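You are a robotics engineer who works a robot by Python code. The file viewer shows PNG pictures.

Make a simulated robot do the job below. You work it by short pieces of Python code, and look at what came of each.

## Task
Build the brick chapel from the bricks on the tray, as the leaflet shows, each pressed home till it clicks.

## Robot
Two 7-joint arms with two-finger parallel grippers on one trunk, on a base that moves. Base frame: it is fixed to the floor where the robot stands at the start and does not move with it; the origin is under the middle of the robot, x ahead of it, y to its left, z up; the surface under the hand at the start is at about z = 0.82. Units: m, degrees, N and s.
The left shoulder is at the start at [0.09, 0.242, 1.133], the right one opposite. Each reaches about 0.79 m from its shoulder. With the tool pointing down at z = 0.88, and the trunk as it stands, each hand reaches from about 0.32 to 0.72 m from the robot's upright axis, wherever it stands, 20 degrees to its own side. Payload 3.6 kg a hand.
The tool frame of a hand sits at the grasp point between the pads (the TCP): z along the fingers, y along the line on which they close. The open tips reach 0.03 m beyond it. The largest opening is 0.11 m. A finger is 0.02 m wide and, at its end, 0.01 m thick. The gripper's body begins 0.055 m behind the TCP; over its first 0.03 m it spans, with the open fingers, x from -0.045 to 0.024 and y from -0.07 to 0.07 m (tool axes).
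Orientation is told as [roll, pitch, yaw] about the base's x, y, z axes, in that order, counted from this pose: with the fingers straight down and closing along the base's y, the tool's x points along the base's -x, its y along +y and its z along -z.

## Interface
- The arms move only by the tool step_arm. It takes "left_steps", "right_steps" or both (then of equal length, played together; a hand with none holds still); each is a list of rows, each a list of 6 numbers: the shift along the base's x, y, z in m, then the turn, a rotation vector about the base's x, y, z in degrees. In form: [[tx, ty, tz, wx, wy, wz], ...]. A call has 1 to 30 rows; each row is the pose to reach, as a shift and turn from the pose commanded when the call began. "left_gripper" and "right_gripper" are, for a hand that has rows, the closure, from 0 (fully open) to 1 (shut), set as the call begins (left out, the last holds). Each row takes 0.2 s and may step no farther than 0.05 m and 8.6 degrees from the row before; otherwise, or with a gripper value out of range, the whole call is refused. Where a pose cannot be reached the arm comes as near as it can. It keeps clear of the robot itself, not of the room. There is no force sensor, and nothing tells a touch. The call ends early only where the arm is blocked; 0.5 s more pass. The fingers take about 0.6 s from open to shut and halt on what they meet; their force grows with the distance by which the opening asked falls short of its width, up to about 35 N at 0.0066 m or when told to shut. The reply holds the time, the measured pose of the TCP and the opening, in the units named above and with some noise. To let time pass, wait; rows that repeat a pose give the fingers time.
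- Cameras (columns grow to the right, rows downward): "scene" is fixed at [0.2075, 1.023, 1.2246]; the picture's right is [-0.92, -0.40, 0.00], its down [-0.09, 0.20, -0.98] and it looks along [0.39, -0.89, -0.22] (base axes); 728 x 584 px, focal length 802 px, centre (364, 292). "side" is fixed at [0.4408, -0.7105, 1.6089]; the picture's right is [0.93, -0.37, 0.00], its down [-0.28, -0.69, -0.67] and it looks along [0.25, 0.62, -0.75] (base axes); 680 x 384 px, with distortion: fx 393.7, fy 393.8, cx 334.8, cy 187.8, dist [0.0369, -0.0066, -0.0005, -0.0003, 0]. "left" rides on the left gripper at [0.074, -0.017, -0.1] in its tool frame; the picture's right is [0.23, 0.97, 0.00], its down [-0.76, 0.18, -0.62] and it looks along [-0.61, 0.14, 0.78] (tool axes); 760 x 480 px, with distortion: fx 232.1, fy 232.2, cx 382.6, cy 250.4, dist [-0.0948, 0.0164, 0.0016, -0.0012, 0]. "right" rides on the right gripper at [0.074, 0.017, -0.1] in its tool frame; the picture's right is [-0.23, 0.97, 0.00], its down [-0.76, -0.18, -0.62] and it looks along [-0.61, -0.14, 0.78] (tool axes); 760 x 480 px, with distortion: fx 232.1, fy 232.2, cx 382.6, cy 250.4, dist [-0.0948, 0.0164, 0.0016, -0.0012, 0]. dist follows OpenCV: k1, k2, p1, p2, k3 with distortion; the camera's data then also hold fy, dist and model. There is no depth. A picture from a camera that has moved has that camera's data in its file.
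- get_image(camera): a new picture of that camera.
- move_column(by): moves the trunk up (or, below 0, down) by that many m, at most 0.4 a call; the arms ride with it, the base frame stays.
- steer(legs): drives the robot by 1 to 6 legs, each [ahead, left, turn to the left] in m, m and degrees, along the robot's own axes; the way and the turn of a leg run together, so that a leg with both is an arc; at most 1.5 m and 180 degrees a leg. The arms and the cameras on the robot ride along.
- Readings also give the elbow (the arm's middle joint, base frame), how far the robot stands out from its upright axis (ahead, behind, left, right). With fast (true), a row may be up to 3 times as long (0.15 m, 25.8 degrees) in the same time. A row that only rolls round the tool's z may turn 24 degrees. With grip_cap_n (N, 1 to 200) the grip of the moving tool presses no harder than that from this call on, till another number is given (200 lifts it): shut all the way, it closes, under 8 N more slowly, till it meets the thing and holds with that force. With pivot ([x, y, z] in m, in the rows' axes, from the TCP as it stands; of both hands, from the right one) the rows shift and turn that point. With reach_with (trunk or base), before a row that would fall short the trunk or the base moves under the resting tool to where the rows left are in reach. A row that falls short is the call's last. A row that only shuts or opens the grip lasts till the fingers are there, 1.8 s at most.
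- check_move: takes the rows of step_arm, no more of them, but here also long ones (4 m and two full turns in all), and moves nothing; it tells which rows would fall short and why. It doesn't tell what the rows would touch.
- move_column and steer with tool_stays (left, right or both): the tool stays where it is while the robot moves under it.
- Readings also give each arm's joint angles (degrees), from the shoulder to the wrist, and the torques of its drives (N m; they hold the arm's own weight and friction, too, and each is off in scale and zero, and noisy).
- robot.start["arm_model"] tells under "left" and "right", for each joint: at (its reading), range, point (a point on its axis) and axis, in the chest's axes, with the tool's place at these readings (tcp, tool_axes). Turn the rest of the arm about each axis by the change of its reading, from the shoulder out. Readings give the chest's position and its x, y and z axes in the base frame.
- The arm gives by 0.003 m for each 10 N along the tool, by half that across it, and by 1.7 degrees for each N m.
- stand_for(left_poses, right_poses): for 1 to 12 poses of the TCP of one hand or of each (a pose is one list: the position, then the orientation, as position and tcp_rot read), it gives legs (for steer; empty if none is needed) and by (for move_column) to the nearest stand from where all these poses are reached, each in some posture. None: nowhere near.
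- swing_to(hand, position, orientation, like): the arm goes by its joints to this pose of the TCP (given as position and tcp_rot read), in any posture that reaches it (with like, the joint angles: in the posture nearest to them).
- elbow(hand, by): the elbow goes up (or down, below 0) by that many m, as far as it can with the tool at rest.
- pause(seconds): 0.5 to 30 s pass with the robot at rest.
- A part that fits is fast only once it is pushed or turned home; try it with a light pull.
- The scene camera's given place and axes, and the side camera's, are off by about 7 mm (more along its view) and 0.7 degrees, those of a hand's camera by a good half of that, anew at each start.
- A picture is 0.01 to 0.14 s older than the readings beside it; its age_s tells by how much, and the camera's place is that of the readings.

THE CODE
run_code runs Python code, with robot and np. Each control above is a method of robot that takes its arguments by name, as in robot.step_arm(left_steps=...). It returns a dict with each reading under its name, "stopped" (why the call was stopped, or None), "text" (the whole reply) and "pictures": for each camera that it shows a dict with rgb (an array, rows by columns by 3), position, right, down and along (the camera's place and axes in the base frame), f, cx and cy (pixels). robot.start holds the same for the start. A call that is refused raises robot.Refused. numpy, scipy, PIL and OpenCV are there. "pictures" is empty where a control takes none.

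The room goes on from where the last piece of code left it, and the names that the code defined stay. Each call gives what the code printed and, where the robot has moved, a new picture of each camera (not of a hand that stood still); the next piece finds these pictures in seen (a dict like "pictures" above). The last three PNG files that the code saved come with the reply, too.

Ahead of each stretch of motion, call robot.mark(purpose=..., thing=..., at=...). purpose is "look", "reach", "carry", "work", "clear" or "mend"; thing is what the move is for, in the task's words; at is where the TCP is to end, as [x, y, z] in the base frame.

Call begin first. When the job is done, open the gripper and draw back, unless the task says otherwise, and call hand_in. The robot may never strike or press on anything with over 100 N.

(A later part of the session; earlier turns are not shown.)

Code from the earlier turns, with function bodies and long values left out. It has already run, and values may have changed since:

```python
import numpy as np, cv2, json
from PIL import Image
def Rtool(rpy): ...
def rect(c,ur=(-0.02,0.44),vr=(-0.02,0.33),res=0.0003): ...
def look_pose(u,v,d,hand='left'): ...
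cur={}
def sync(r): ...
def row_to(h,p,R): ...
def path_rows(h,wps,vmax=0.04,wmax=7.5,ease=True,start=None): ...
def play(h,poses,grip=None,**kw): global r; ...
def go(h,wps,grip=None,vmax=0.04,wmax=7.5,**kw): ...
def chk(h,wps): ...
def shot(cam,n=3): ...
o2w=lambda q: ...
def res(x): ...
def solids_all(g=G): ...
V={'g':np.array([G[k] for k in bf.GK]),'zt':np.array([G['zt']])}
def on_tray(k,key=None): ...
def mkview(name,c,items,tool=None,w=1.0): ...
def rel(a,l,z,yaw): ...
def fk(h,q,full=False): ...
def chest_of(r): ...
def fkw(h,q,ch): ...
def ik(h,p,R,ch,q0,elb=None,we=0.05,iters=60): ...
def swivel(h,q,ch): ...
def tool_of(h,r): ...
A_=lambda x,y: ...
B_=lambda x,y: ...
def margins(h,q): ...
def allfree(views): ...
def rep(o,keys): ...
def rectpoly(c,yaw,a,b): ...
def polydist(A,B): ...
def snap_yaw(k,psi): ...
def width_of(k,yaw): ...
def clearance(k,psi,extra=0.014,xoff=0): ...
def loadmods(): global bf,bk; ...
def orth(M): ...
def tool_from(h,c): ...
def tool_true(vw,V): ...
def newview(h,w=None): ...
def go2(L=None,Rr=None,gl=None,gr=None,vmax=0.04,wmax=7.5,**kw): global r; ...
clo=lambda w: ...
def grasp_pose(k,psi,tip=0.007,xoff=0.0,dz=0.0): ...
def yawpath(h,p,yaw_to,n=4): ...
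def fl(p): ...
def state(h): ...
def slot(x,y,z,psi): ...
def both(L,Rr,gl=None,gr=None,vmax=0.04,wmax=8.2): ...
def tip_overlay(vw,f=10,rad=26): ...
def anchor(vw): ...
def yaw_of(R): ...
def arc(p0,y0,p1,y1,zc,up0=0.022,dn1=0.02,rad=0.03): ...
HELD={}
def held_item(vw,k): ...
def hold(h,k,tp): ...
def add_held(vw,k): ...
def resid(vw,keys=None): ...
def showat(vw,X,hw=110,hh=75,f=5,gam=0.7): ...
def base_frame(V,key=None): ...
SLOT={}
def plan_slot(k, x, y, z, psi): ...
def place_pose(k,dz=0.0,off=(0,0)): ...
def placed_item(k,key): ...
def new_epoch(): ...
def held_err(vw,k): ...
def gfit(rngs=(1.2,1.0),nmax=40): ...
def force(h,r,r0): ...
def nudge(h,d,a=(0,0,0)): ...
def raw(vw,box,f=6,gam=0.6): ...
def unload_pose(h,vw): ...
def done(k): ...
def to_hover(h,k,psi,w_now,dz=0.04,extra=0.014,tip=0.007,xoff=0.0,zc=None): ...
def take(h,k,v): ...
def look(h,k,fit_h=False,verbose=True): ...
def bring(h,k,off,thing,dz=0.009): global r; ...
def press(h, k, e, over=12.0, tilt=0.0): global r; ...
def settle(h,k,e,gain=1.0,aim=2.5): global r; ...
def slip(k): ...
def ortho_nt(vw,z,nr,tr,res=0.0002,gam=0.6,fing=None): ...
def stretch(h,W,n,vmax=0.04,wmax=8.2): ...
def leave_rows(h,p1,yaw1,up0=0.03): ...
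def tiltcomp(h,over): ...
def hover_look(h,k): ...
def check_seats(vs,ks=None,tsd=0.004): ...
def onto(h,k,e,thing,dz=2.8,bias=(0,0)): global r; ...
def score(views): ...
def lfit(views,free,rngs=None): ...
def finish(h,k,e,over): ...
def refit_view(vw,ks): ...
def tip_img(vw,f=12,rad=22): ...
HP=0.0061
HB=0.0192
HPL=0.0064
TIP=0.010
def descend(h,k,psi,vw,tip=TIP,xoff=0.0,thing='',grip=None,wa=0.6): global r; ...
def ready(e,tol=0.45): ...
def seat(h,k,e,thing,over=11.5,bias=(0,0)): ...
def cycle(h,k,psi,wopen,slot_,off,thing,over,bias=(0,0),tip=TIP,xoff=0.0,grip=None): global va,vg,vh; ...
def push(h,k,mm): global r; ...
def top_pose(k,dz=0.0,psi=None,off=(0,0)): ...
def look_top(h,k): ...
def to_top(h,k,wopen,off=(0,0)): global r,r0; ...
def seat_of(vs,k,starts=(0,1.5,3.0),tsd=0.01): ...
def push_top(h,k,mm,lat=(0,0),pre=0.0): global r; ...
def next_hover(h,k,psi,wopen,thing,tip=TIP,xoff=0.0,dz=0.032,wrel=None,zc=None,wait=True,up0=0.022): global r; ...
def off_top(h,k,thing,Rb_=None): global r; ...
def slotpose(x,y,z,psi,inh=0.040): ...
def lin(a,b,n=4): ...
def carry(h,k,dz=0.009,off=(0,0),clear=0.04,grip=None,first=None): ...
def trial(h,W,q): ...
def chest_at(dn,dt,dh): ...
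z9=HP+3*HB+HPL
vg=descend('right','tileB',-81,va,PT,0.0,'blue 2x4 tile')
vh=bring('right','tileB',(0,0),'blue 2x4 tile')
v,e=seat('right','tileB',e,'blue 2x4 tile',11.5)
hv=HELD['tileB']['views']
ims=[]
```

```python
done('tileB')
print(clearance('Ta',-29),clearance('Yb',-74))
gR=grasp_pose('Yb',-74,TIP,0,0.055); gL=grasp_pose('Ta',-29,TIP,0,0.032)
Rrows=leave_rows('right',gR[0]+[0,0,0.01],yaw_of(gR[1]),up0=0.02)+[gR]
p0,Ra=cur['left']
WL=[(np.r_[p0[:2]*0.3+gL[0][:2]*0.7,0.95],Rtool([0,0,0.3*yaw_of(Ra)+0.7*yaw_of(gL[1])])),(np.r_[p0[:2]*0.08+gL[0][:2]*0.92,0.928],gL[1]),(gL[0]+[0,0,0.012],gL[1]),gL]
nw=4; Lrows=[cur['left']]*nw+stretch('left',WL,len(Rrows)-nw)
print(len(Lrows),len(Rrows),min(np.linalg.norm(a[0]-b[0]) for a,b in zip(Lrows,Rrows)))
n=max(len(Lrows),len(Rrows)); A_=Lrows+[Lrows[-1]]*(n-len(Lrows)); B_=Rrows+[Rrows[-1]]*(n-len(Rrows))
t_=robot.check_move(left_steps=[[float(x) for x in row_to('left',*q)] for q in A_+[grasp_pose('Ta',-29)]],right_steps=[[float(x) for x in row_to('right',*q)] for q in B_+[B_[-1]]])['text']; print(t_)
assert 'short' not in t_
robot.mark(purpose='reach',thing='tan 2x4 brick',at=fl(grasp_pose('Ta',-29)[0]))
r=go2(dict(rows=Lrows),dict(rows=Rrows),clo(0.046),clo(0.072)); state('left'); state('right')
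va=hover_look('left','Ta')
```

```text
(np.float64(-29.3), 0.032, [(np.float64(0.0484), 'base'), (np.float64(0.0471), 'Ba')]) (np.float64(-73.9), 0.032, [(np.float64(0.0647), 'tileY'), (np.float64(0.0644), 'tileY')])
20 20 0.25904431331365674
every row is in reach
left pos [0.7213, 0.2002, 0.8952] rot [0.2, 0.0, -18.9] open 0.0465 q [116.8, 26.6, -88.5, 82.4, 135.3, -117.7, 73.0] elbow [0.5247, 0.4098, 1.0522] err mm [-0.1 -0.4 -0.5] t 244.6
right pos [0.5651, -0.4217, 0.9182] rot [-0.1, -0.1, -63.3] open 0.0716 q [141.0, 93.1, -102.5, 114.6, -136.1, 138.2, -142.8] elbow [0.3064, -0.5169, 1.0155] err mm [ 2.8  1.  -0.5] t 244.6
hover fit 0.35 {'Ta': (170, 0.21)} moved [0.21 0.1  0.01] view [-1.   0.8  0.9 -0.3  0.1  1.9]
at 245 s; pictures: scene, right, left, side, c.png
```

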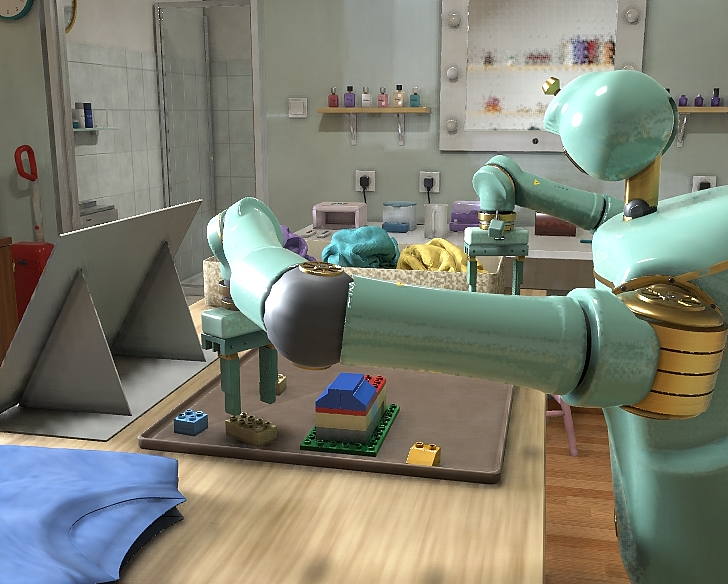

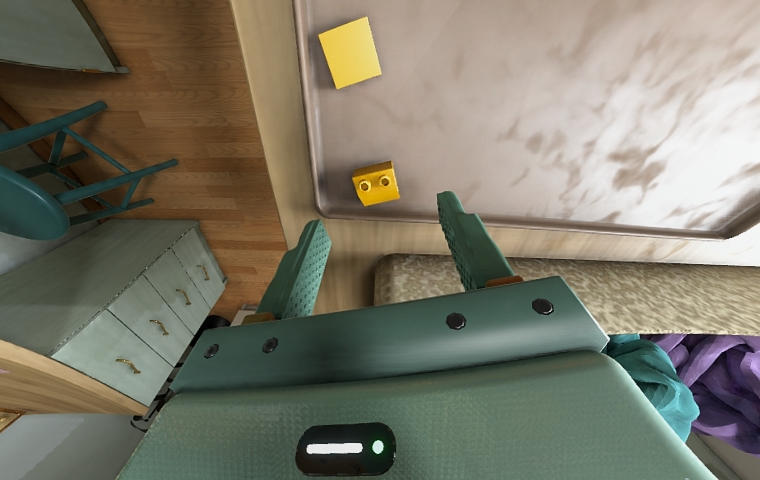

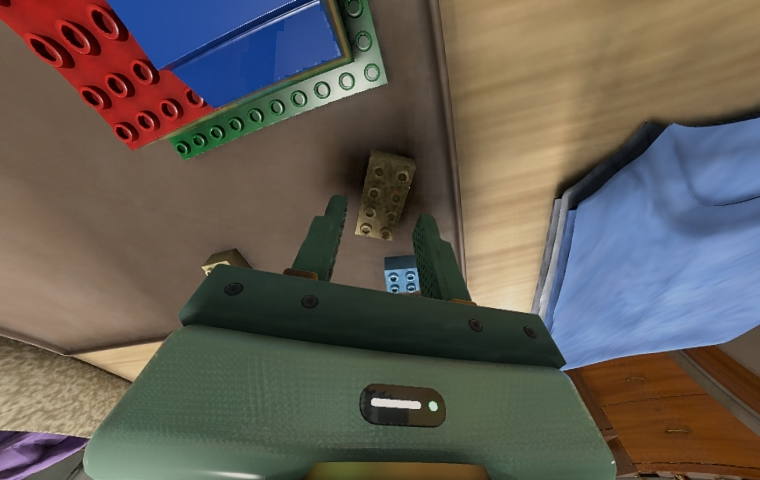

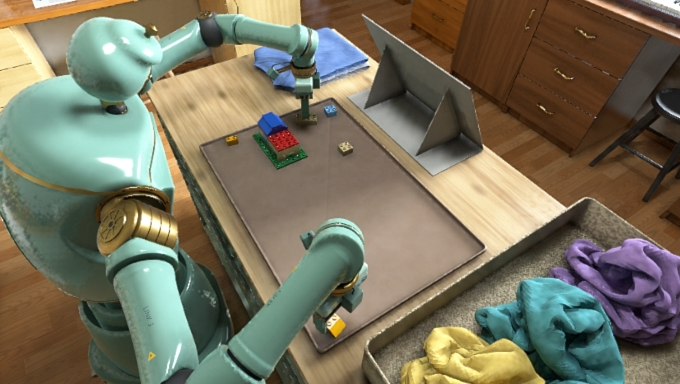

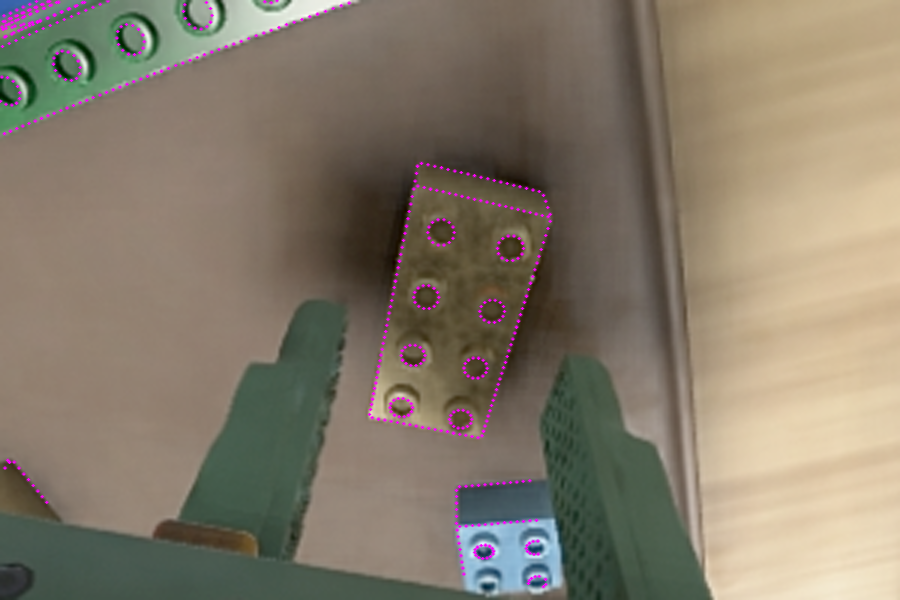

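```python
CZ=0.042
vg=descend('left','Ta',-29,va,TIP,0.0,'tan 2x4 brick')
take('left','Ta',vg); plan_slot('Ta',-0.032,0,HP+2*HB+HPL,-90); print(SLOT['Ta']['R'])
vh=bring('left','Ta',(-0.003,0),'tan 2x4 brick'); print(seat_of([vh],'tileB')); e=held_err(vh,'Ta')
```

```text
hover true-cmd [ 1.  -0.4 -0.7]
at grasp: true-cmd [-0.58 -0.32  0.58] [ 0.18 -0.25  0.28] mad 0.38 {'Ta': (185, 0.22)} in hand [-0.2  0.5 40.6]
[[-1.  0.  0.]
 [-0. -1.  0.]
 [ 0.  0.  1.]]
left pos [0.6203, 0.0917, 0.924] rot [-0.5, 0.4, -79.6] open 0.0305 q [114.1, 17.3, -77.8, 99.2, 143.8, -129.2, 46.2] elbow [0.5399, 0.3607, 1.0474] err mm [ 0.7  1.2 -0.2] t 249.2
held err [-3.07 -0.04  9.09] [ 0.19  0.24 -0.18] | true-cmd [ 0.28  0.24 -0.24] [-0.42  0.18 -0.07] | hand [-0.5 -0.2 40.3] [-0.2 -0.4  0.1] | base [  0.6132   0.1249 -79.7929] mad 0.33 open 0.0305
{'base': (230, 0.25), 'Ra': (61, 0.26), 'Sb': (51, 0.14), 'Sa': (106, 0.37), 'tileB': (138, 0.31), 'Ta': (117, 0.22)}
tileB dz 0.37(0.19) tilt [0.4 0.2] n=137
at 249 s; pictures: scene, left, side, a.png
```

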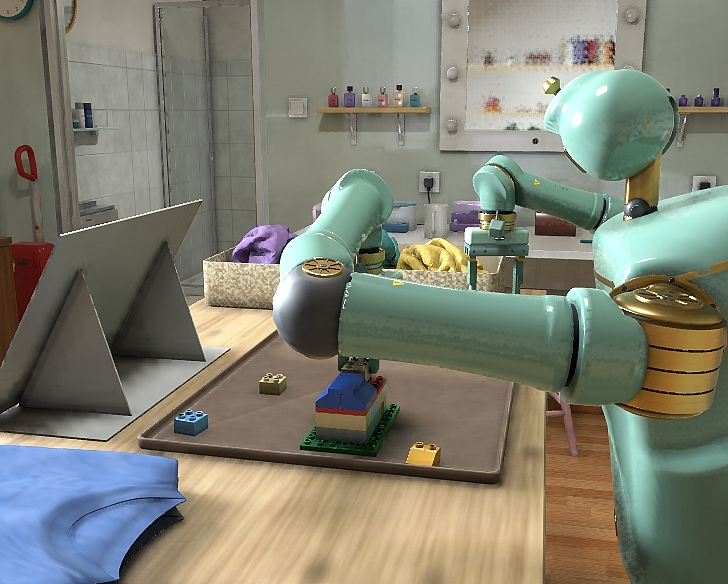

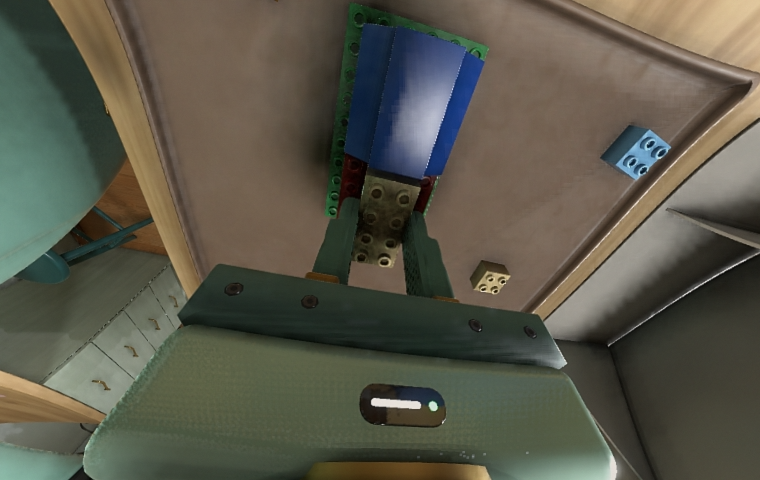

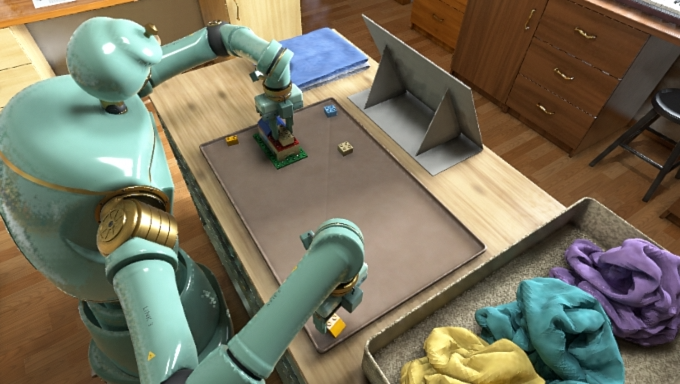

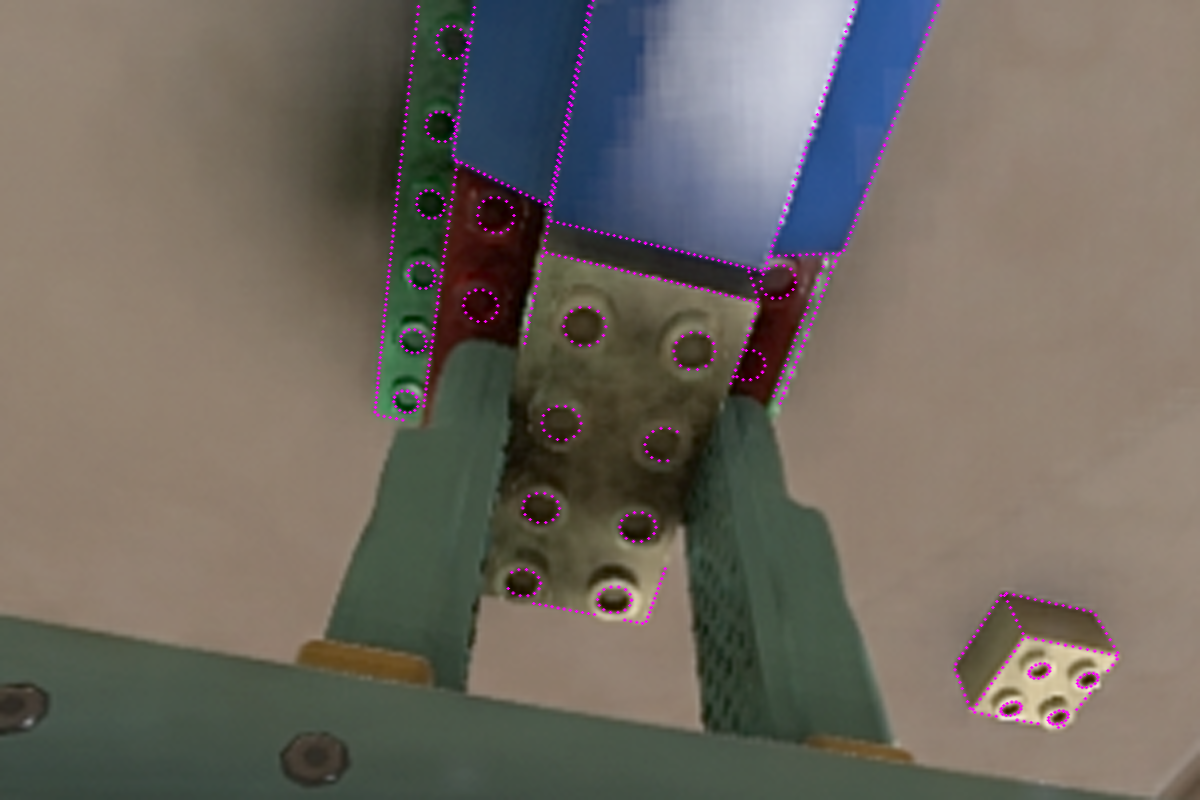

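```python
v,e=seat('left','Ta',e,'tan 2x4 brick',11.5,bias=(-0.15,0))
```

```text
held err [0.04 1.05 3.44] [ 0.08  0.38 -0.05] | true-cmd [-0.89  0.84  0.4 ] [-0.31  0.04 -0.31] | hand [-0.5 -0.2 40.3] [-0.2 -0.4  0.1] | base [  0.6133   0.1254 -79.98  ] mad 0.37 open 0.0305
held err [-0.25 -0.28  2.81] [ 0.19  0.31 -0.12] | true-cmd [-0.88  0.7  -0.49] [-0.43  0.11 -0.21] | hand [-0.5 -0.2 40.3] [-0.2 -0.4  0.1] | base [  0.613    0.1255 -79.8137] mad 0.34 open 0.0305
left pos [0.6192, 0.0963, 0.9148] rot [-0.2, 0.3, -79.8] open 0.0305 q [111.9, 18.2, -77.2, 100.5, 142.1, -129.7, 46.4] elbow [0.5379, 0.366, 1.0368] err mm [-1.1  2.7  0.7] t 251.7
held err [-0.2 -0.3 -0.9] [-0.08  0.14 -0.12] | true-cmd [-0.25  1.98 -0.09] [-0.16  0.27 -0.21] | hand [-0.5 -0.2 40.3] [-0.2 -0.4  0.1] | base [  0.6138   0.1269 -79.8185] mad 0.37 open 0.0305
slip px (0.83, array([0.04, 0.1 ], dtype=float32)) NOT SEATED
at 252 s; pictures: scene, left, side, b.png
```

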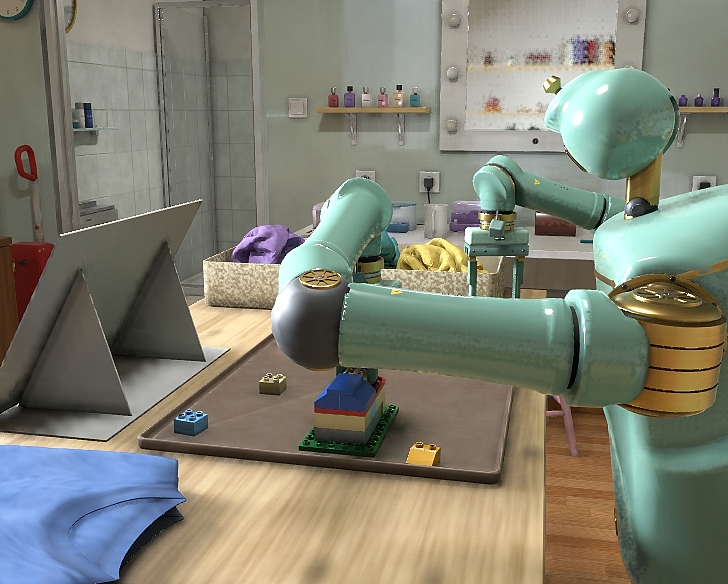

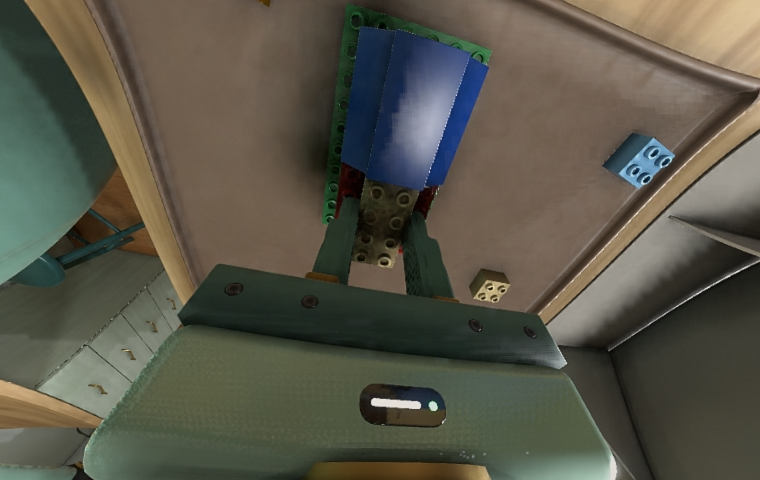

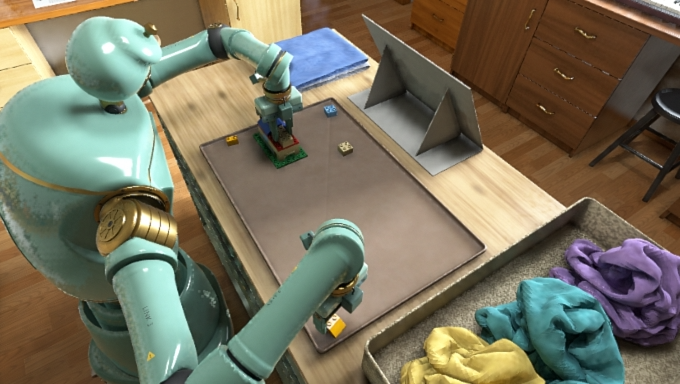

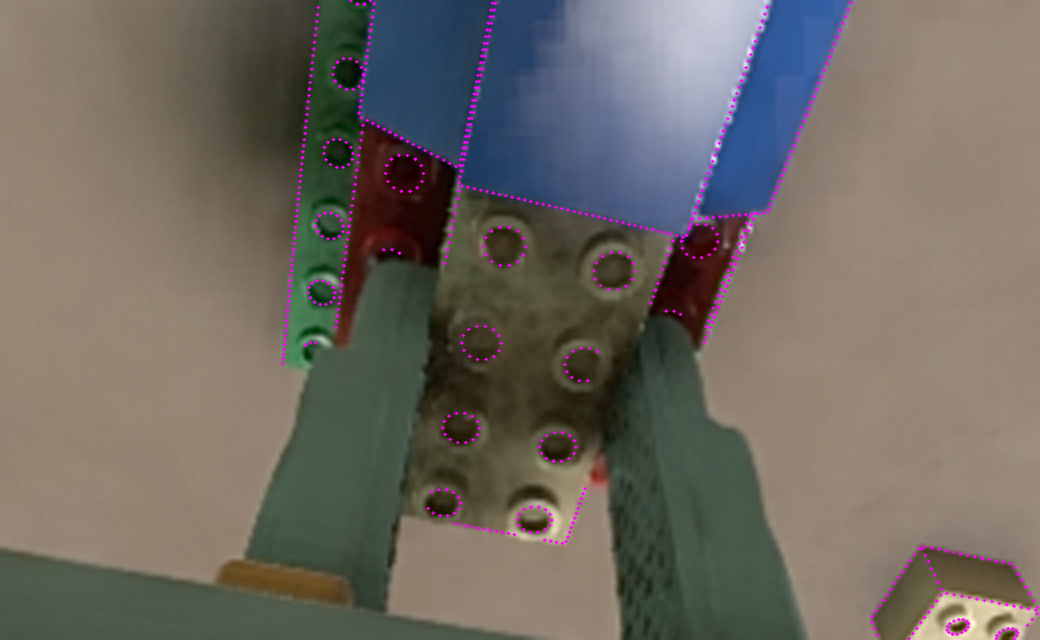

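```python
done('Ta')
ch=chest_of(r); Rb_,pb_=base_frame(V)
print(clearance('T22',-89),clearance('Ba',-100))
trial('left',[grasp_pose('T22',-89,TIP,0,0.07),grasp_pose('T22',-89,TIP),grasp_pose('T22',-89,TIP,0,0.075),slotpose(-0.032,0,z9+0.034,-90),slotpose(-0.032,0,z9-0.01,-90),grasp_pose('Ba',-100,TIP,0,0.09),grasp_pose('Ba',-100,TIP),grasp_pose('Ba',-100,TIP,0,0.095),slotpose(-0.032,0,z9+HB+0.034,-90)],r['left_joint angles'])
```

```text
(np.float64(-91.0), 0.032, [(np.float64(0.0747), 'base'), (np.float64(0.1302), 'base')]) (np.float64(-99.8), 0.032, [(np.float64(0.1225), 'base'), (np.float64(0.1491), 'T22')])
   every row is in reach
     [ 0.775 -0.105] [ 116.  -18.  -65.   21.  118. -131.    1.] 0.0 elbow [0.55 0.07] 1.06
     [ 0.775 -0.105] [ 107.  -13.  -68.   33.  113. -124.    2.] 0.0 elbow [0.57 0.1 ] 1.01
     [ 0.775 -0.105] [ 117.  -19.  -65.   18.  118. -131.    0.] 0.0 elbow [0.55 0.07] 1.07
     [ 0.626 -0.019] [ 116.   16.  -73.   97.  152. -139.   52.] 0.0 elbow [0.59 0.25] 1.06
     [ 0.626 -0.019] [ 109.   17.  -72.  100.  145. -137.   52.] 0.0 elbow [0.6  0.26] 1.03
     [0.83  0.061] [ 108.    4.  -46.   41.  122. -157.    3.] 0.0 elbow [0.6  0.19] 1.03
     [0.83  0.061] [  95.    6.  -42.   49.  106. -147.   -5.] 0.0 elbow [0.59 0.2 ] 0.96
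     [0.83  0.061] [ 109.    4.  -46.   40.  122. -158.    3.] 0.0 elbow [0.6  0.19] 1.04
     [ 0.626 -0.019] [ 118.   16.  -72.   95.  156. -142.   54.] 0.0 elbow [0.59 0.25] 1.07
at 252 s; pictures: scene, side
```

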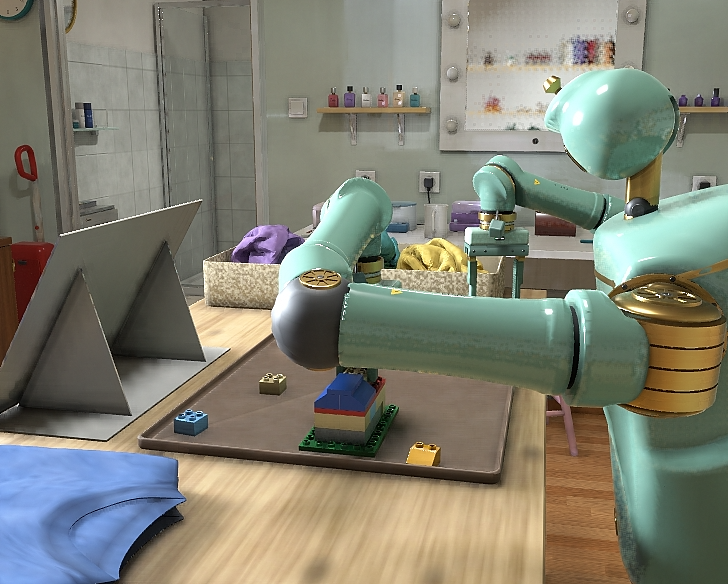

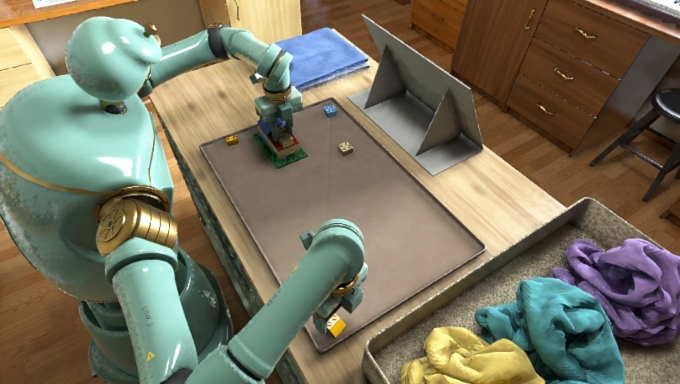

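```python
def arc2(p0,y0,p1,y1,za,zb,up0=0.022,dn1=0.004,flat0=0.05,flat1=0.0,rad=0.025):
    """up to za, slant to zb, down; level for flat0 after the start and flat1 before the end"""
    p0=np.array(p0,float);p1=np.array(p1,float); D=np.linalg.norm((p1-p0)[:2]); u=np.r_[(p1-p0)[:2]/D,0]
    A=np.r_[p0[:2],za];B=np.r_[p1[:2],zb]
    C=[p0]+([A,A+u*flat0] if flat0 else [A])+([B-u*flat1,B] if flat1 else [B])+[p1]
    pts=[]
    for i in range(1,len(C)-1):
        a,b,c=C[i-1],C[i],C[i+1]; la,lc=np.linalg.norm(a-b),np.linalg.norm(c-b)
        ra=min(rad,la-up0 if i==1 else la/2); rc=min(rad,lc-dn1 if i==len(C)-2 else lc/2); ra=max(ra,1e-4); rc=max(rc,1e-4)
        s,e_=b+(a-b)/la*ra,b+(c-b)/lc*rc
        for f in np.linspace(0,1,5): pts.append((1-f)**2*s+2*f*(1-f)*b+f*f*e_)
    pts=np.array(pts); L=np.r_[0,np.cumsum(np.linalg.norm(np.diff(pts,axis=0),axis=1))]; L/=L[-1]
    return [(q,Rtool([0,0,y0+(y1-y0)*f])) for q,f in zip(pts,L)]+[(p1,Rtool([0,0,y1]))]
def hover2(h,k,psi,wopen,thing,tip=TIP,xoff=0.0,dz=0.032,up=0.032,flat0=0.05,up0=0.022):
    global r
    gp=grasp_pose(k,psi,tip,xoff,dz); p0,Ra=cur[h]
    W=arc2(p0,yaw_of(Ra),gp[0]+[0,0,0.008],yaw_of(gp[1]),p0[2]+up,gp[0][2]+0.026,up0=up0,flat0=flat0)
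    rows=[cur[h]]+path_rows(h,W,0.038,8.2)+[gp]
    c=chk(h,rows[:28]+[gp,grasp_pose(k,psi,tip,xoff)])
    if 'short' in c: print(c); raise SystemExit
    robot.mark(purpose='reach',thing=thing,at=fl(grasp_pose(k,psi,tip,xoff)[0]))
    r=play(h,rows,grip=clo(wopen))
    state(h); return hover_look(h,k)
FLAT=0.065
def carry(h,k,dz=0.009,off=(0,0),clear=0.04,grip=None,first=None):
    p1,R1=place_pose(k,dz,off); p0,Ra=cur[h]
    W=arc2(p0,yaw_of(Ra),p1+[0,0,0.012],yaw_of(R1),p0[2]+CL0,place_pose(k,CZ)[0][2],up0=0.018,dn1=0.005,flat0=0,flat1=FLAT); W[-1]=(W[-1][0],R1)
    rows=path_rows(h,W,0.035,8.2)
    rows=rows[:-1]+path_rows(h,[W[-1],(p1,R1)],0.008,8,False,start=rows[-2])
    return rows
CL0=0.05
va=hover2('left','T22',-91,0.046,'tan 2x2 brick'); print(seat_of([va],'Ta'))
```

```text
left pos [0.7811, 0.0382, 0.8952] rot [-0.7, 0.3, -80.7] open 0.0463 q [111.2, -14.4, -67.9, 29.4, 118.2, -128.8, 3.9] elbow [0.5433, 0.1919, 1.0343] err mm [-0.2  0.3 -0.5] t 254.1
hover fit 0.28 {'T22': (108, 0.19)} moved [-0.06  1.24 -0.19] view [-0.1  0.8 -0.8 -0.3 -0.5 -0.5]
Ta dz -0.03(0.17) tilt [-0.3 -0.1] n=49
at 254 s; pictures: scene, left, side, c.png
```

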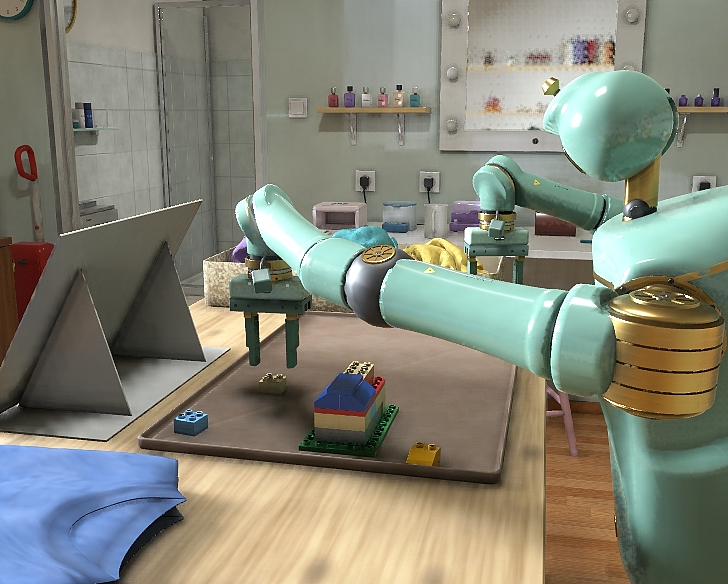

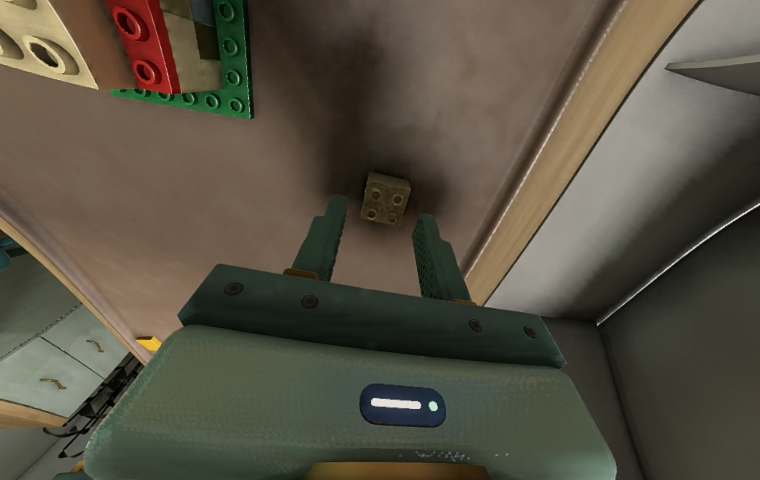

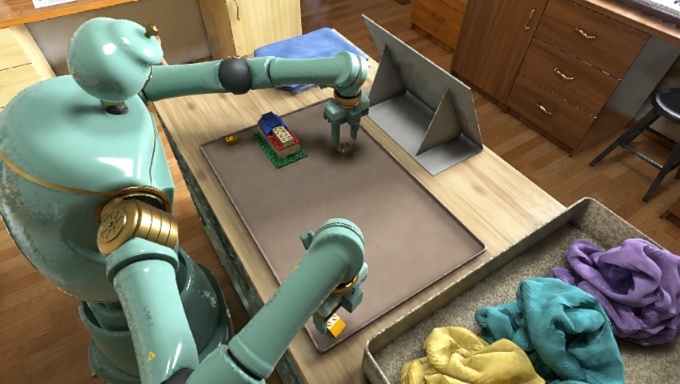

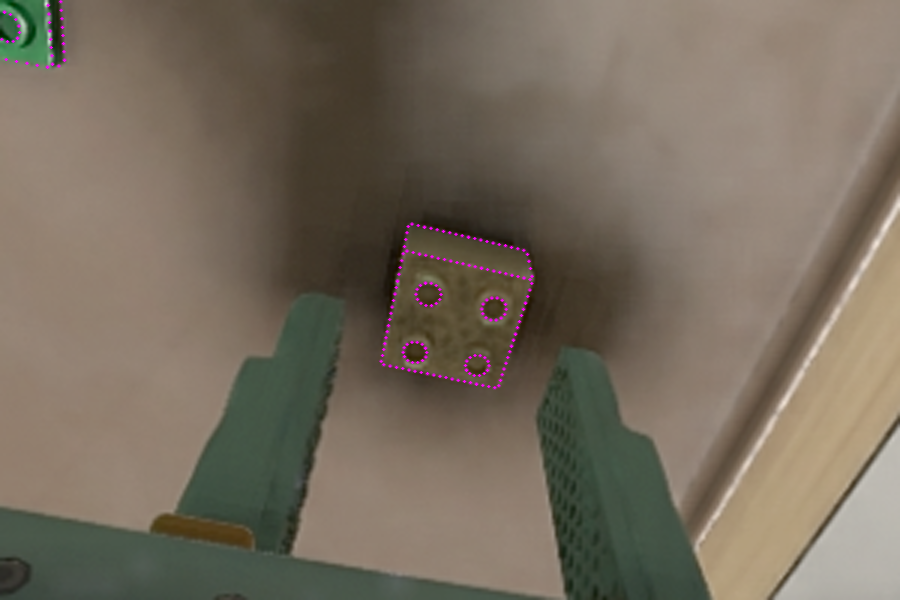

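```python
CZ=0.032
vg=descend('left','T22',-91,va,TIP,0.0,'tan 2x2 brick')
take('left','T22',vg); plan_slot('T22',-0.032,0,HP+3*HB+HPL,-90)
vh=bring('left','T22',(0,0),'tan 2x2 brick'); e=held_err(vh,'T22')
```

```text
hover true-cmd [-0.9  0.5 -0.6]
at grasp: true-cmd [-0.81  1.42  1.28] [-0.14 -0.07 -0.16] mad 0.26 {'T22': (121, 0.2)} in hand [-1.5  0.8 41.3]
left pos [0.6209, 0.0979, 0.9436] rot [0.2, 0.3, -79.6] open 0.0304 q [115.1, 17.7, -75.9, 98.9, 146.9, -132.7, 48.2] elbow [0.539, 0.3656, 1.0551] err mm [ 1.2 -0.4 -0.5] t 259.0
held err [-0.64 -1.01  8.32] [-0.2  -0.46  0.35] | true-cmd [ 1.13 -1.58 -0.79] [0.19 0.19 0.15] | hand [-1.9 -0.5 41.2] [-0.   0.3 -0.2] | base [  0.614    0.1268 -79.8732] mad 0.35 open 0.0304
{'base': (272, 0.26), 'Ra': (68, 0.19), 'Sb': (47, 0.26), 'Sa': (90, 0.35), 'tileB': (118, 0.27), 'Ta': (39, 0.5), 'T22': (81, 0.14)}
at 259 s; pictures: scene, left, side, a.png
```

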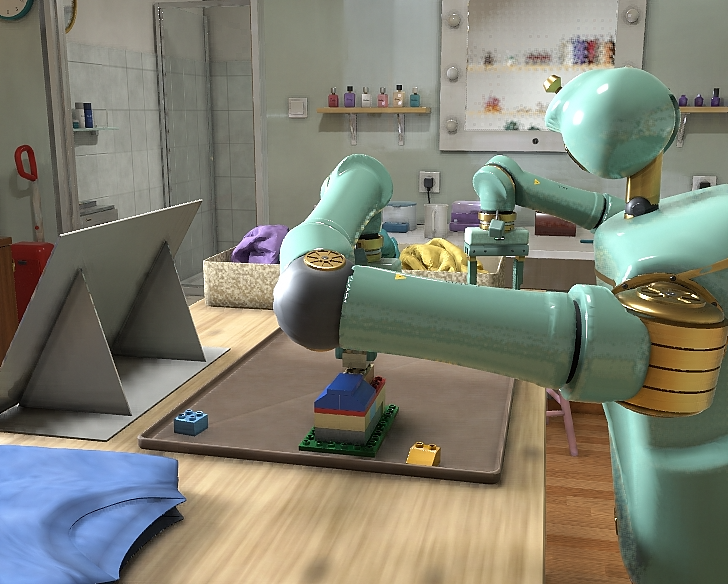

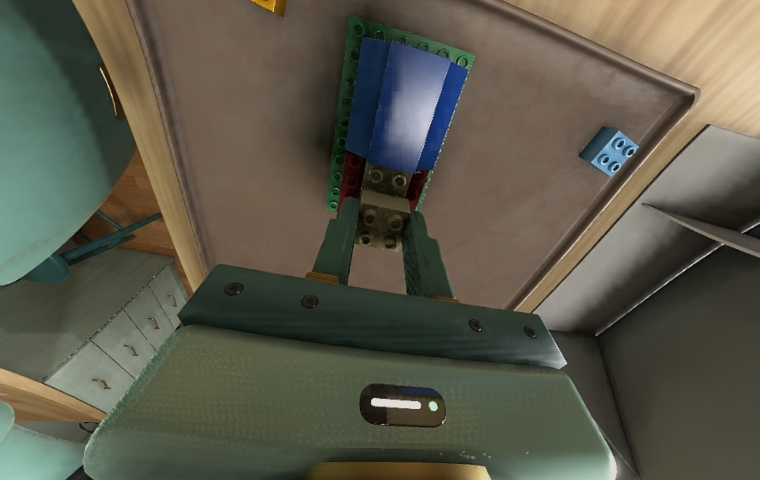

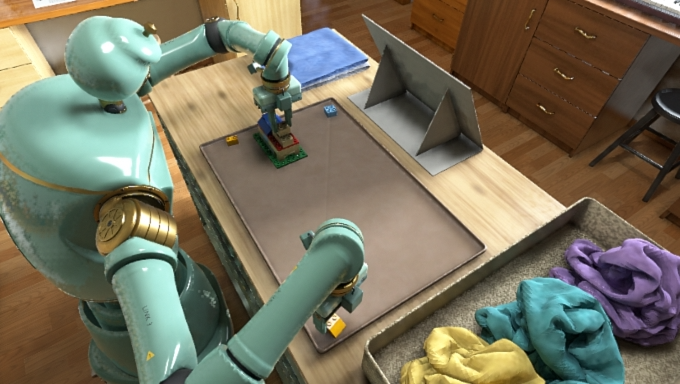

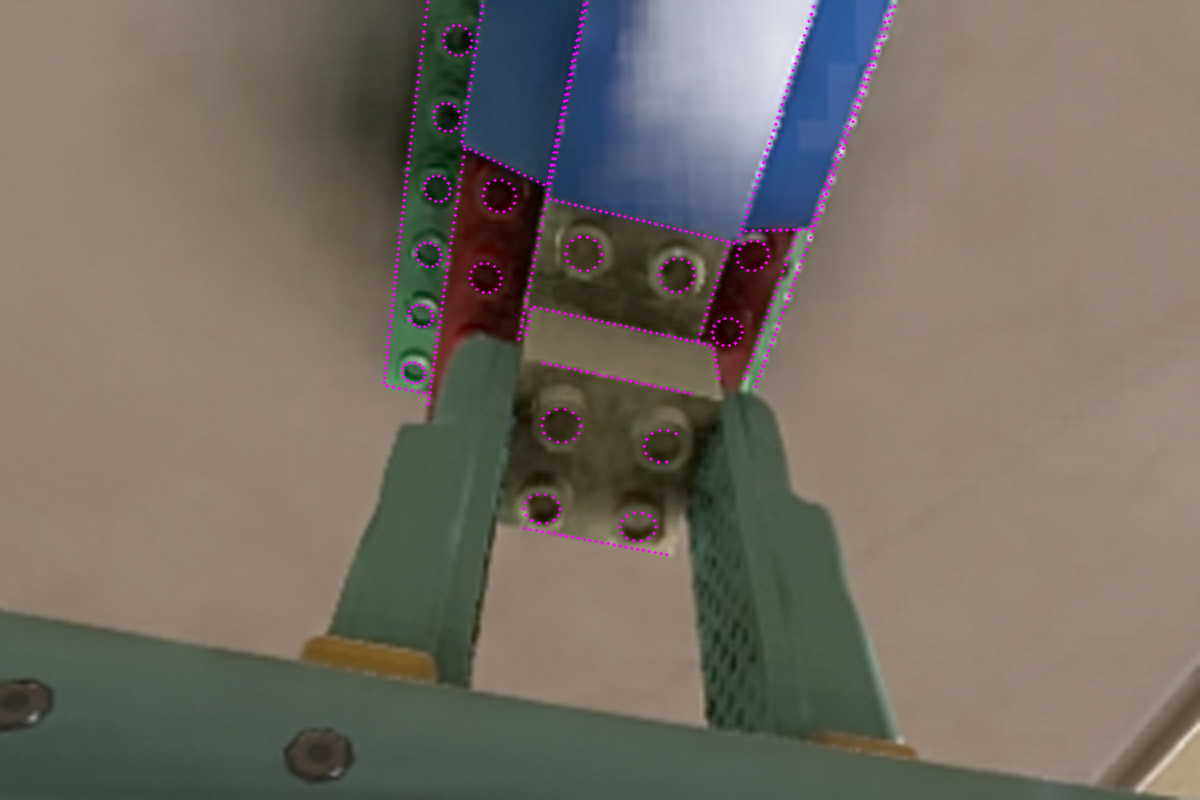

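```python
v,e=onto('left','T22',e,'tan 2x2 brick',dz=2.2); print(ready(e))
if ready(e): v,e=finish('left','T22',e,9.5)
```

```text
held err [-0.96 -0.05  4.  ] [-0.31 -0.48  0.18] | true-cmd [ 1.05 -2.26  1.02] [0.3  0.21 0.22] | hand [-1.9 -0.5 41.2] [-0.   0.3 -0.2] | base [  0.6138   0.1271 -79.9748] mad 0.37 open 0.0304
False
at 260 s; pictures: scene, left, side
```

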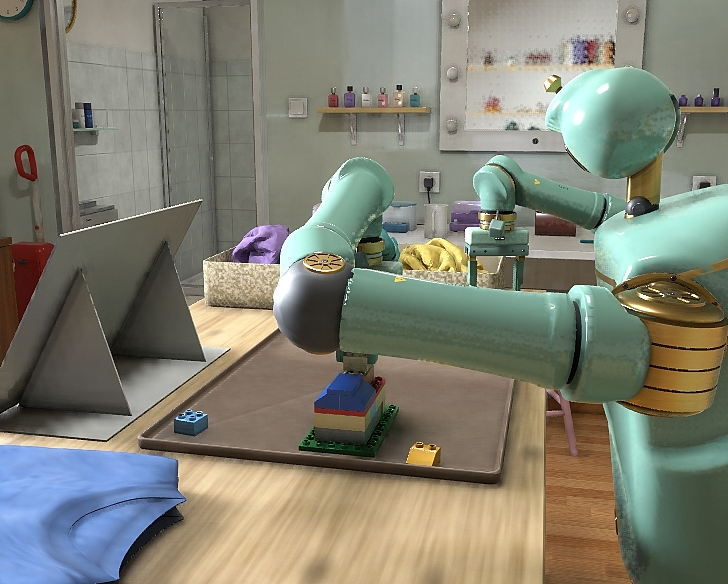

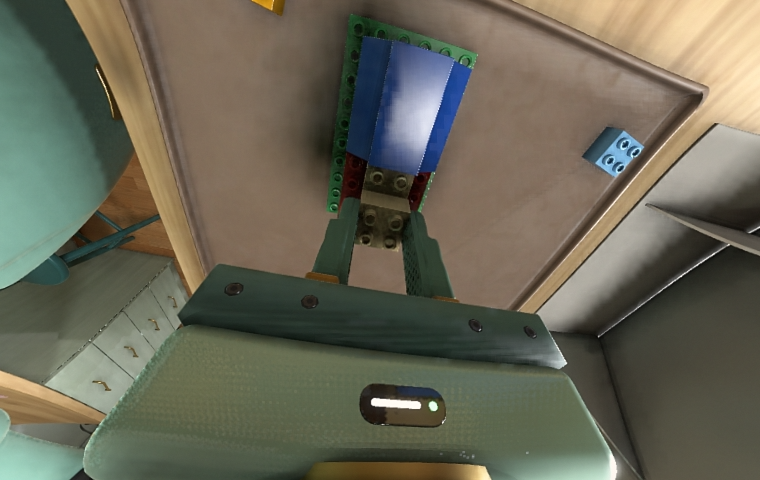

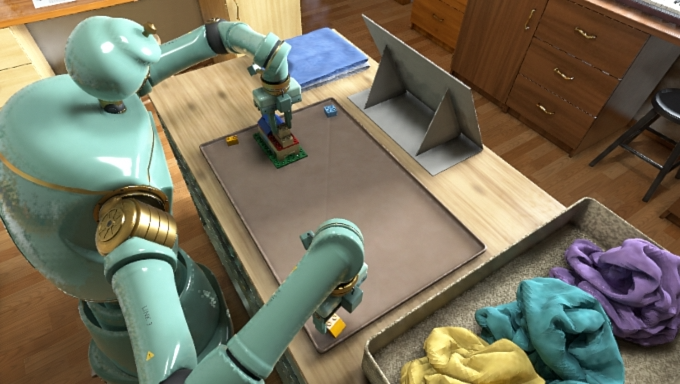

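```python
v,e=settle('left','T22',e,1.2,3.0); print(ready(e))
if ready(e): v,e=finish('left','T22',e,9.5)
```

```text
held err [-0.84  0.2   4.04] [-0.32 -0.4  -0.07] | true-cmd [ 1.28 -3.56  1.04] [0.3  0.14 0.12] | hand [-1.9 -0.5 41.2] [-0.   0.3 -0.2] | base [  0.614    0.1268 -79.8306] mad 0.37 open 0.0304
False
at 260 s; pictures: scene, side
```

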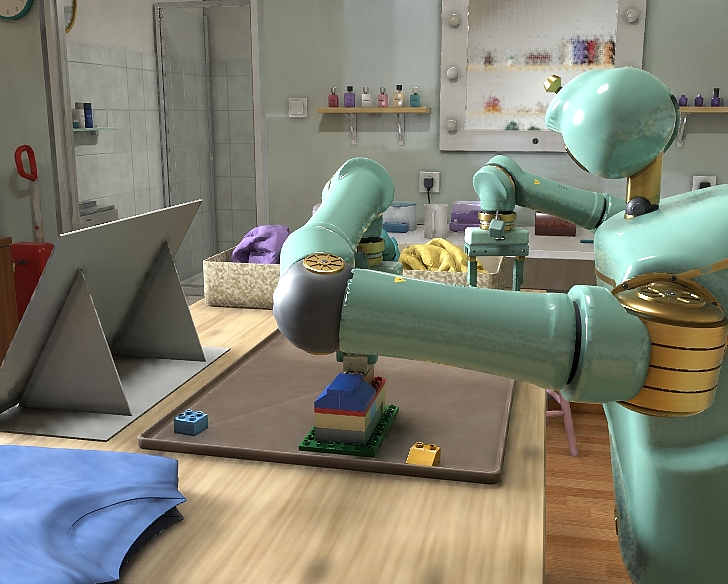

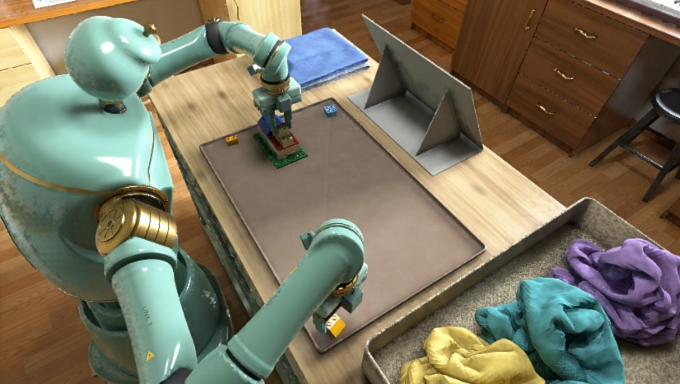

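```python
r0=r
v,e=settle('left','T22',e,1.1,2.4); print(ready(e),force('left',r,r0))
Image.fromarray(raw(v,v['items']['T22'][1](V)[1],70,50,8) if False else showat(v,v['items']['T22'][1](V)[1],70,50,8)).save('b.png')
```

```text
held err [ 0.25 -0.08  2.85] [-0.33 -0.29 -0.  ] | true-cmd [ 0.79 -2.94  0.44] [ 0.32  0.02 -0.06] | hand [-1.9 -0.5 41.2] [-0.   0.3 -0.2] | base [  0.6136   0.1272 -80.0691] mad 0.36 open 0.0304
True (array([-1.2, -1.8,  0.1]), array([0.16, 0.  , 0.08]))
at 261 s; pictures: scene, side, b.png
```

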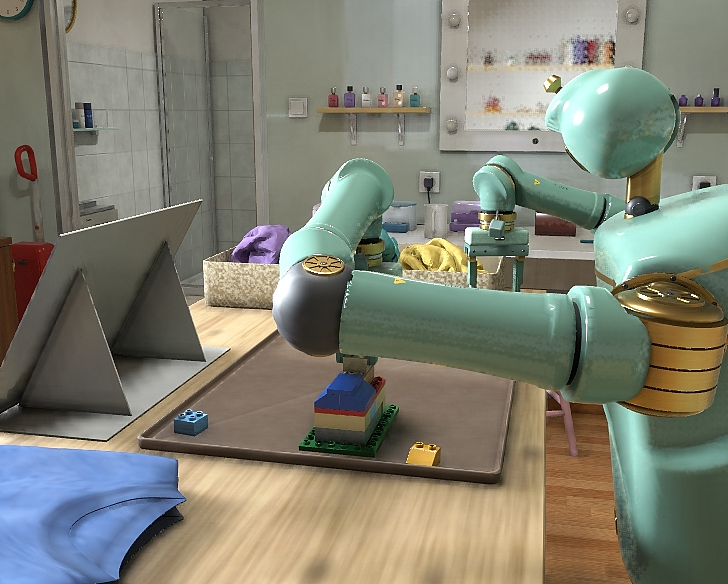

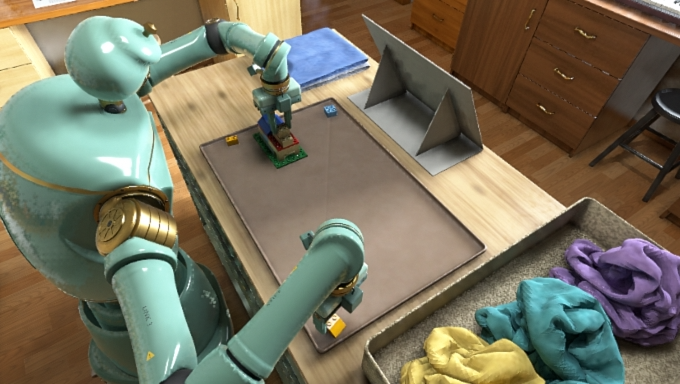

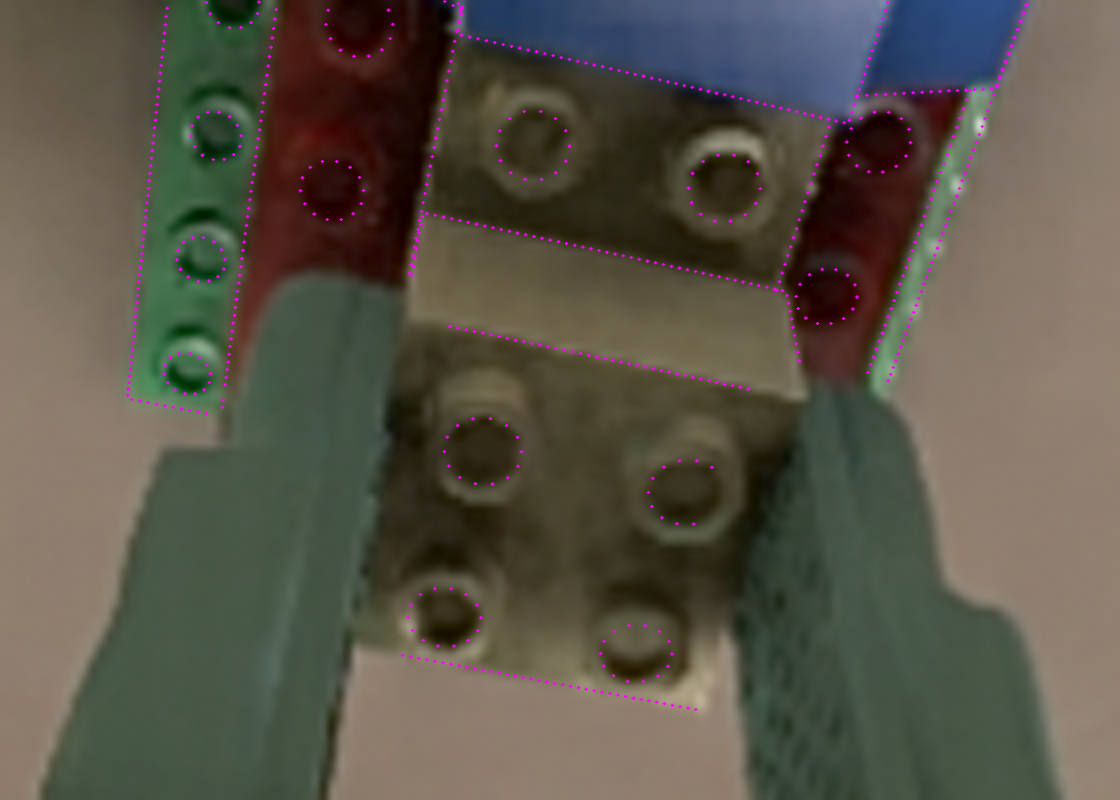

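```python
def press(h,k,e,over=12.0,tilt=0.0,lat=(0,0)):
    global r
    v0=HELD[k]['views'][-1]; p,R=tool_true(v0,V); gap=(p[2]-cur[h][0][2])*1000; top=e[0][2]-gap
    n=max(2,int(np.ceil((top+over)/5))); rows=[nudge(h,[lat[0],lat[1],-(top+over)*f],np.array(tilt)*f*np.ones(3) if np.ndim(tilt) else (0,0,0)) for f in np.linspace(0,1,n+1)[1:]]
    rows+=[rows[-1],nudge(h,[lat[0],lat[1],-top-0.8])]
    r=play(h,rows); state(h); return look(h,k)
def finish(h,k,e,over,relax=0.6):
    p,R=tool_true(HELD[k]['views'][-1],V); lat=(base_frame(V)[0].T@(p-cur[h][0]))[:2]*1000*relax
    z0=e[0][2]
    v,e=press(h,k,e,over,tiltcomp(h,over),lat); print('slip px',slip(k),'went down %.1f, reads %.1f'%(z0-e[0][2],e[0][2]))
    Image.fromarray(showat(v,v['items'][k][1](V)[1],130,80,4)).save('b.png'); return v,e
v,e=finish('left','T22',e,9.5)
```

```text
left pos [0.6202, 0.0988, 0.9346] rot [-0.1, 0.1, -80.2] open 0.0304 q [113.9, 18.2, -76.0, 99.5, 145.5, -131.9, 47.0] elbow [0.5368, 0.3668, 1.0497] err mm [ 1.4 -0.2  0.4] t 262.2
held err [ 0.2  -0.1  -0.15] [ 0.02 -0.25 -0.01] | true-cmd [ 1.64 -1.63  0.65] [-0.03 -0.02  0.01] | hand [-1.9 -0.5 41.2] [-0.   0.3 -0.2] | base [  0.6146   0.1267 -80.0021] mad 0.35 open 0.0304
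slip px (0.92, array([-0.09,  0.06], dtype=float32)) went down 3.0, reads -0.1
at 262 s; pictures: scene, left, side, b.png
```

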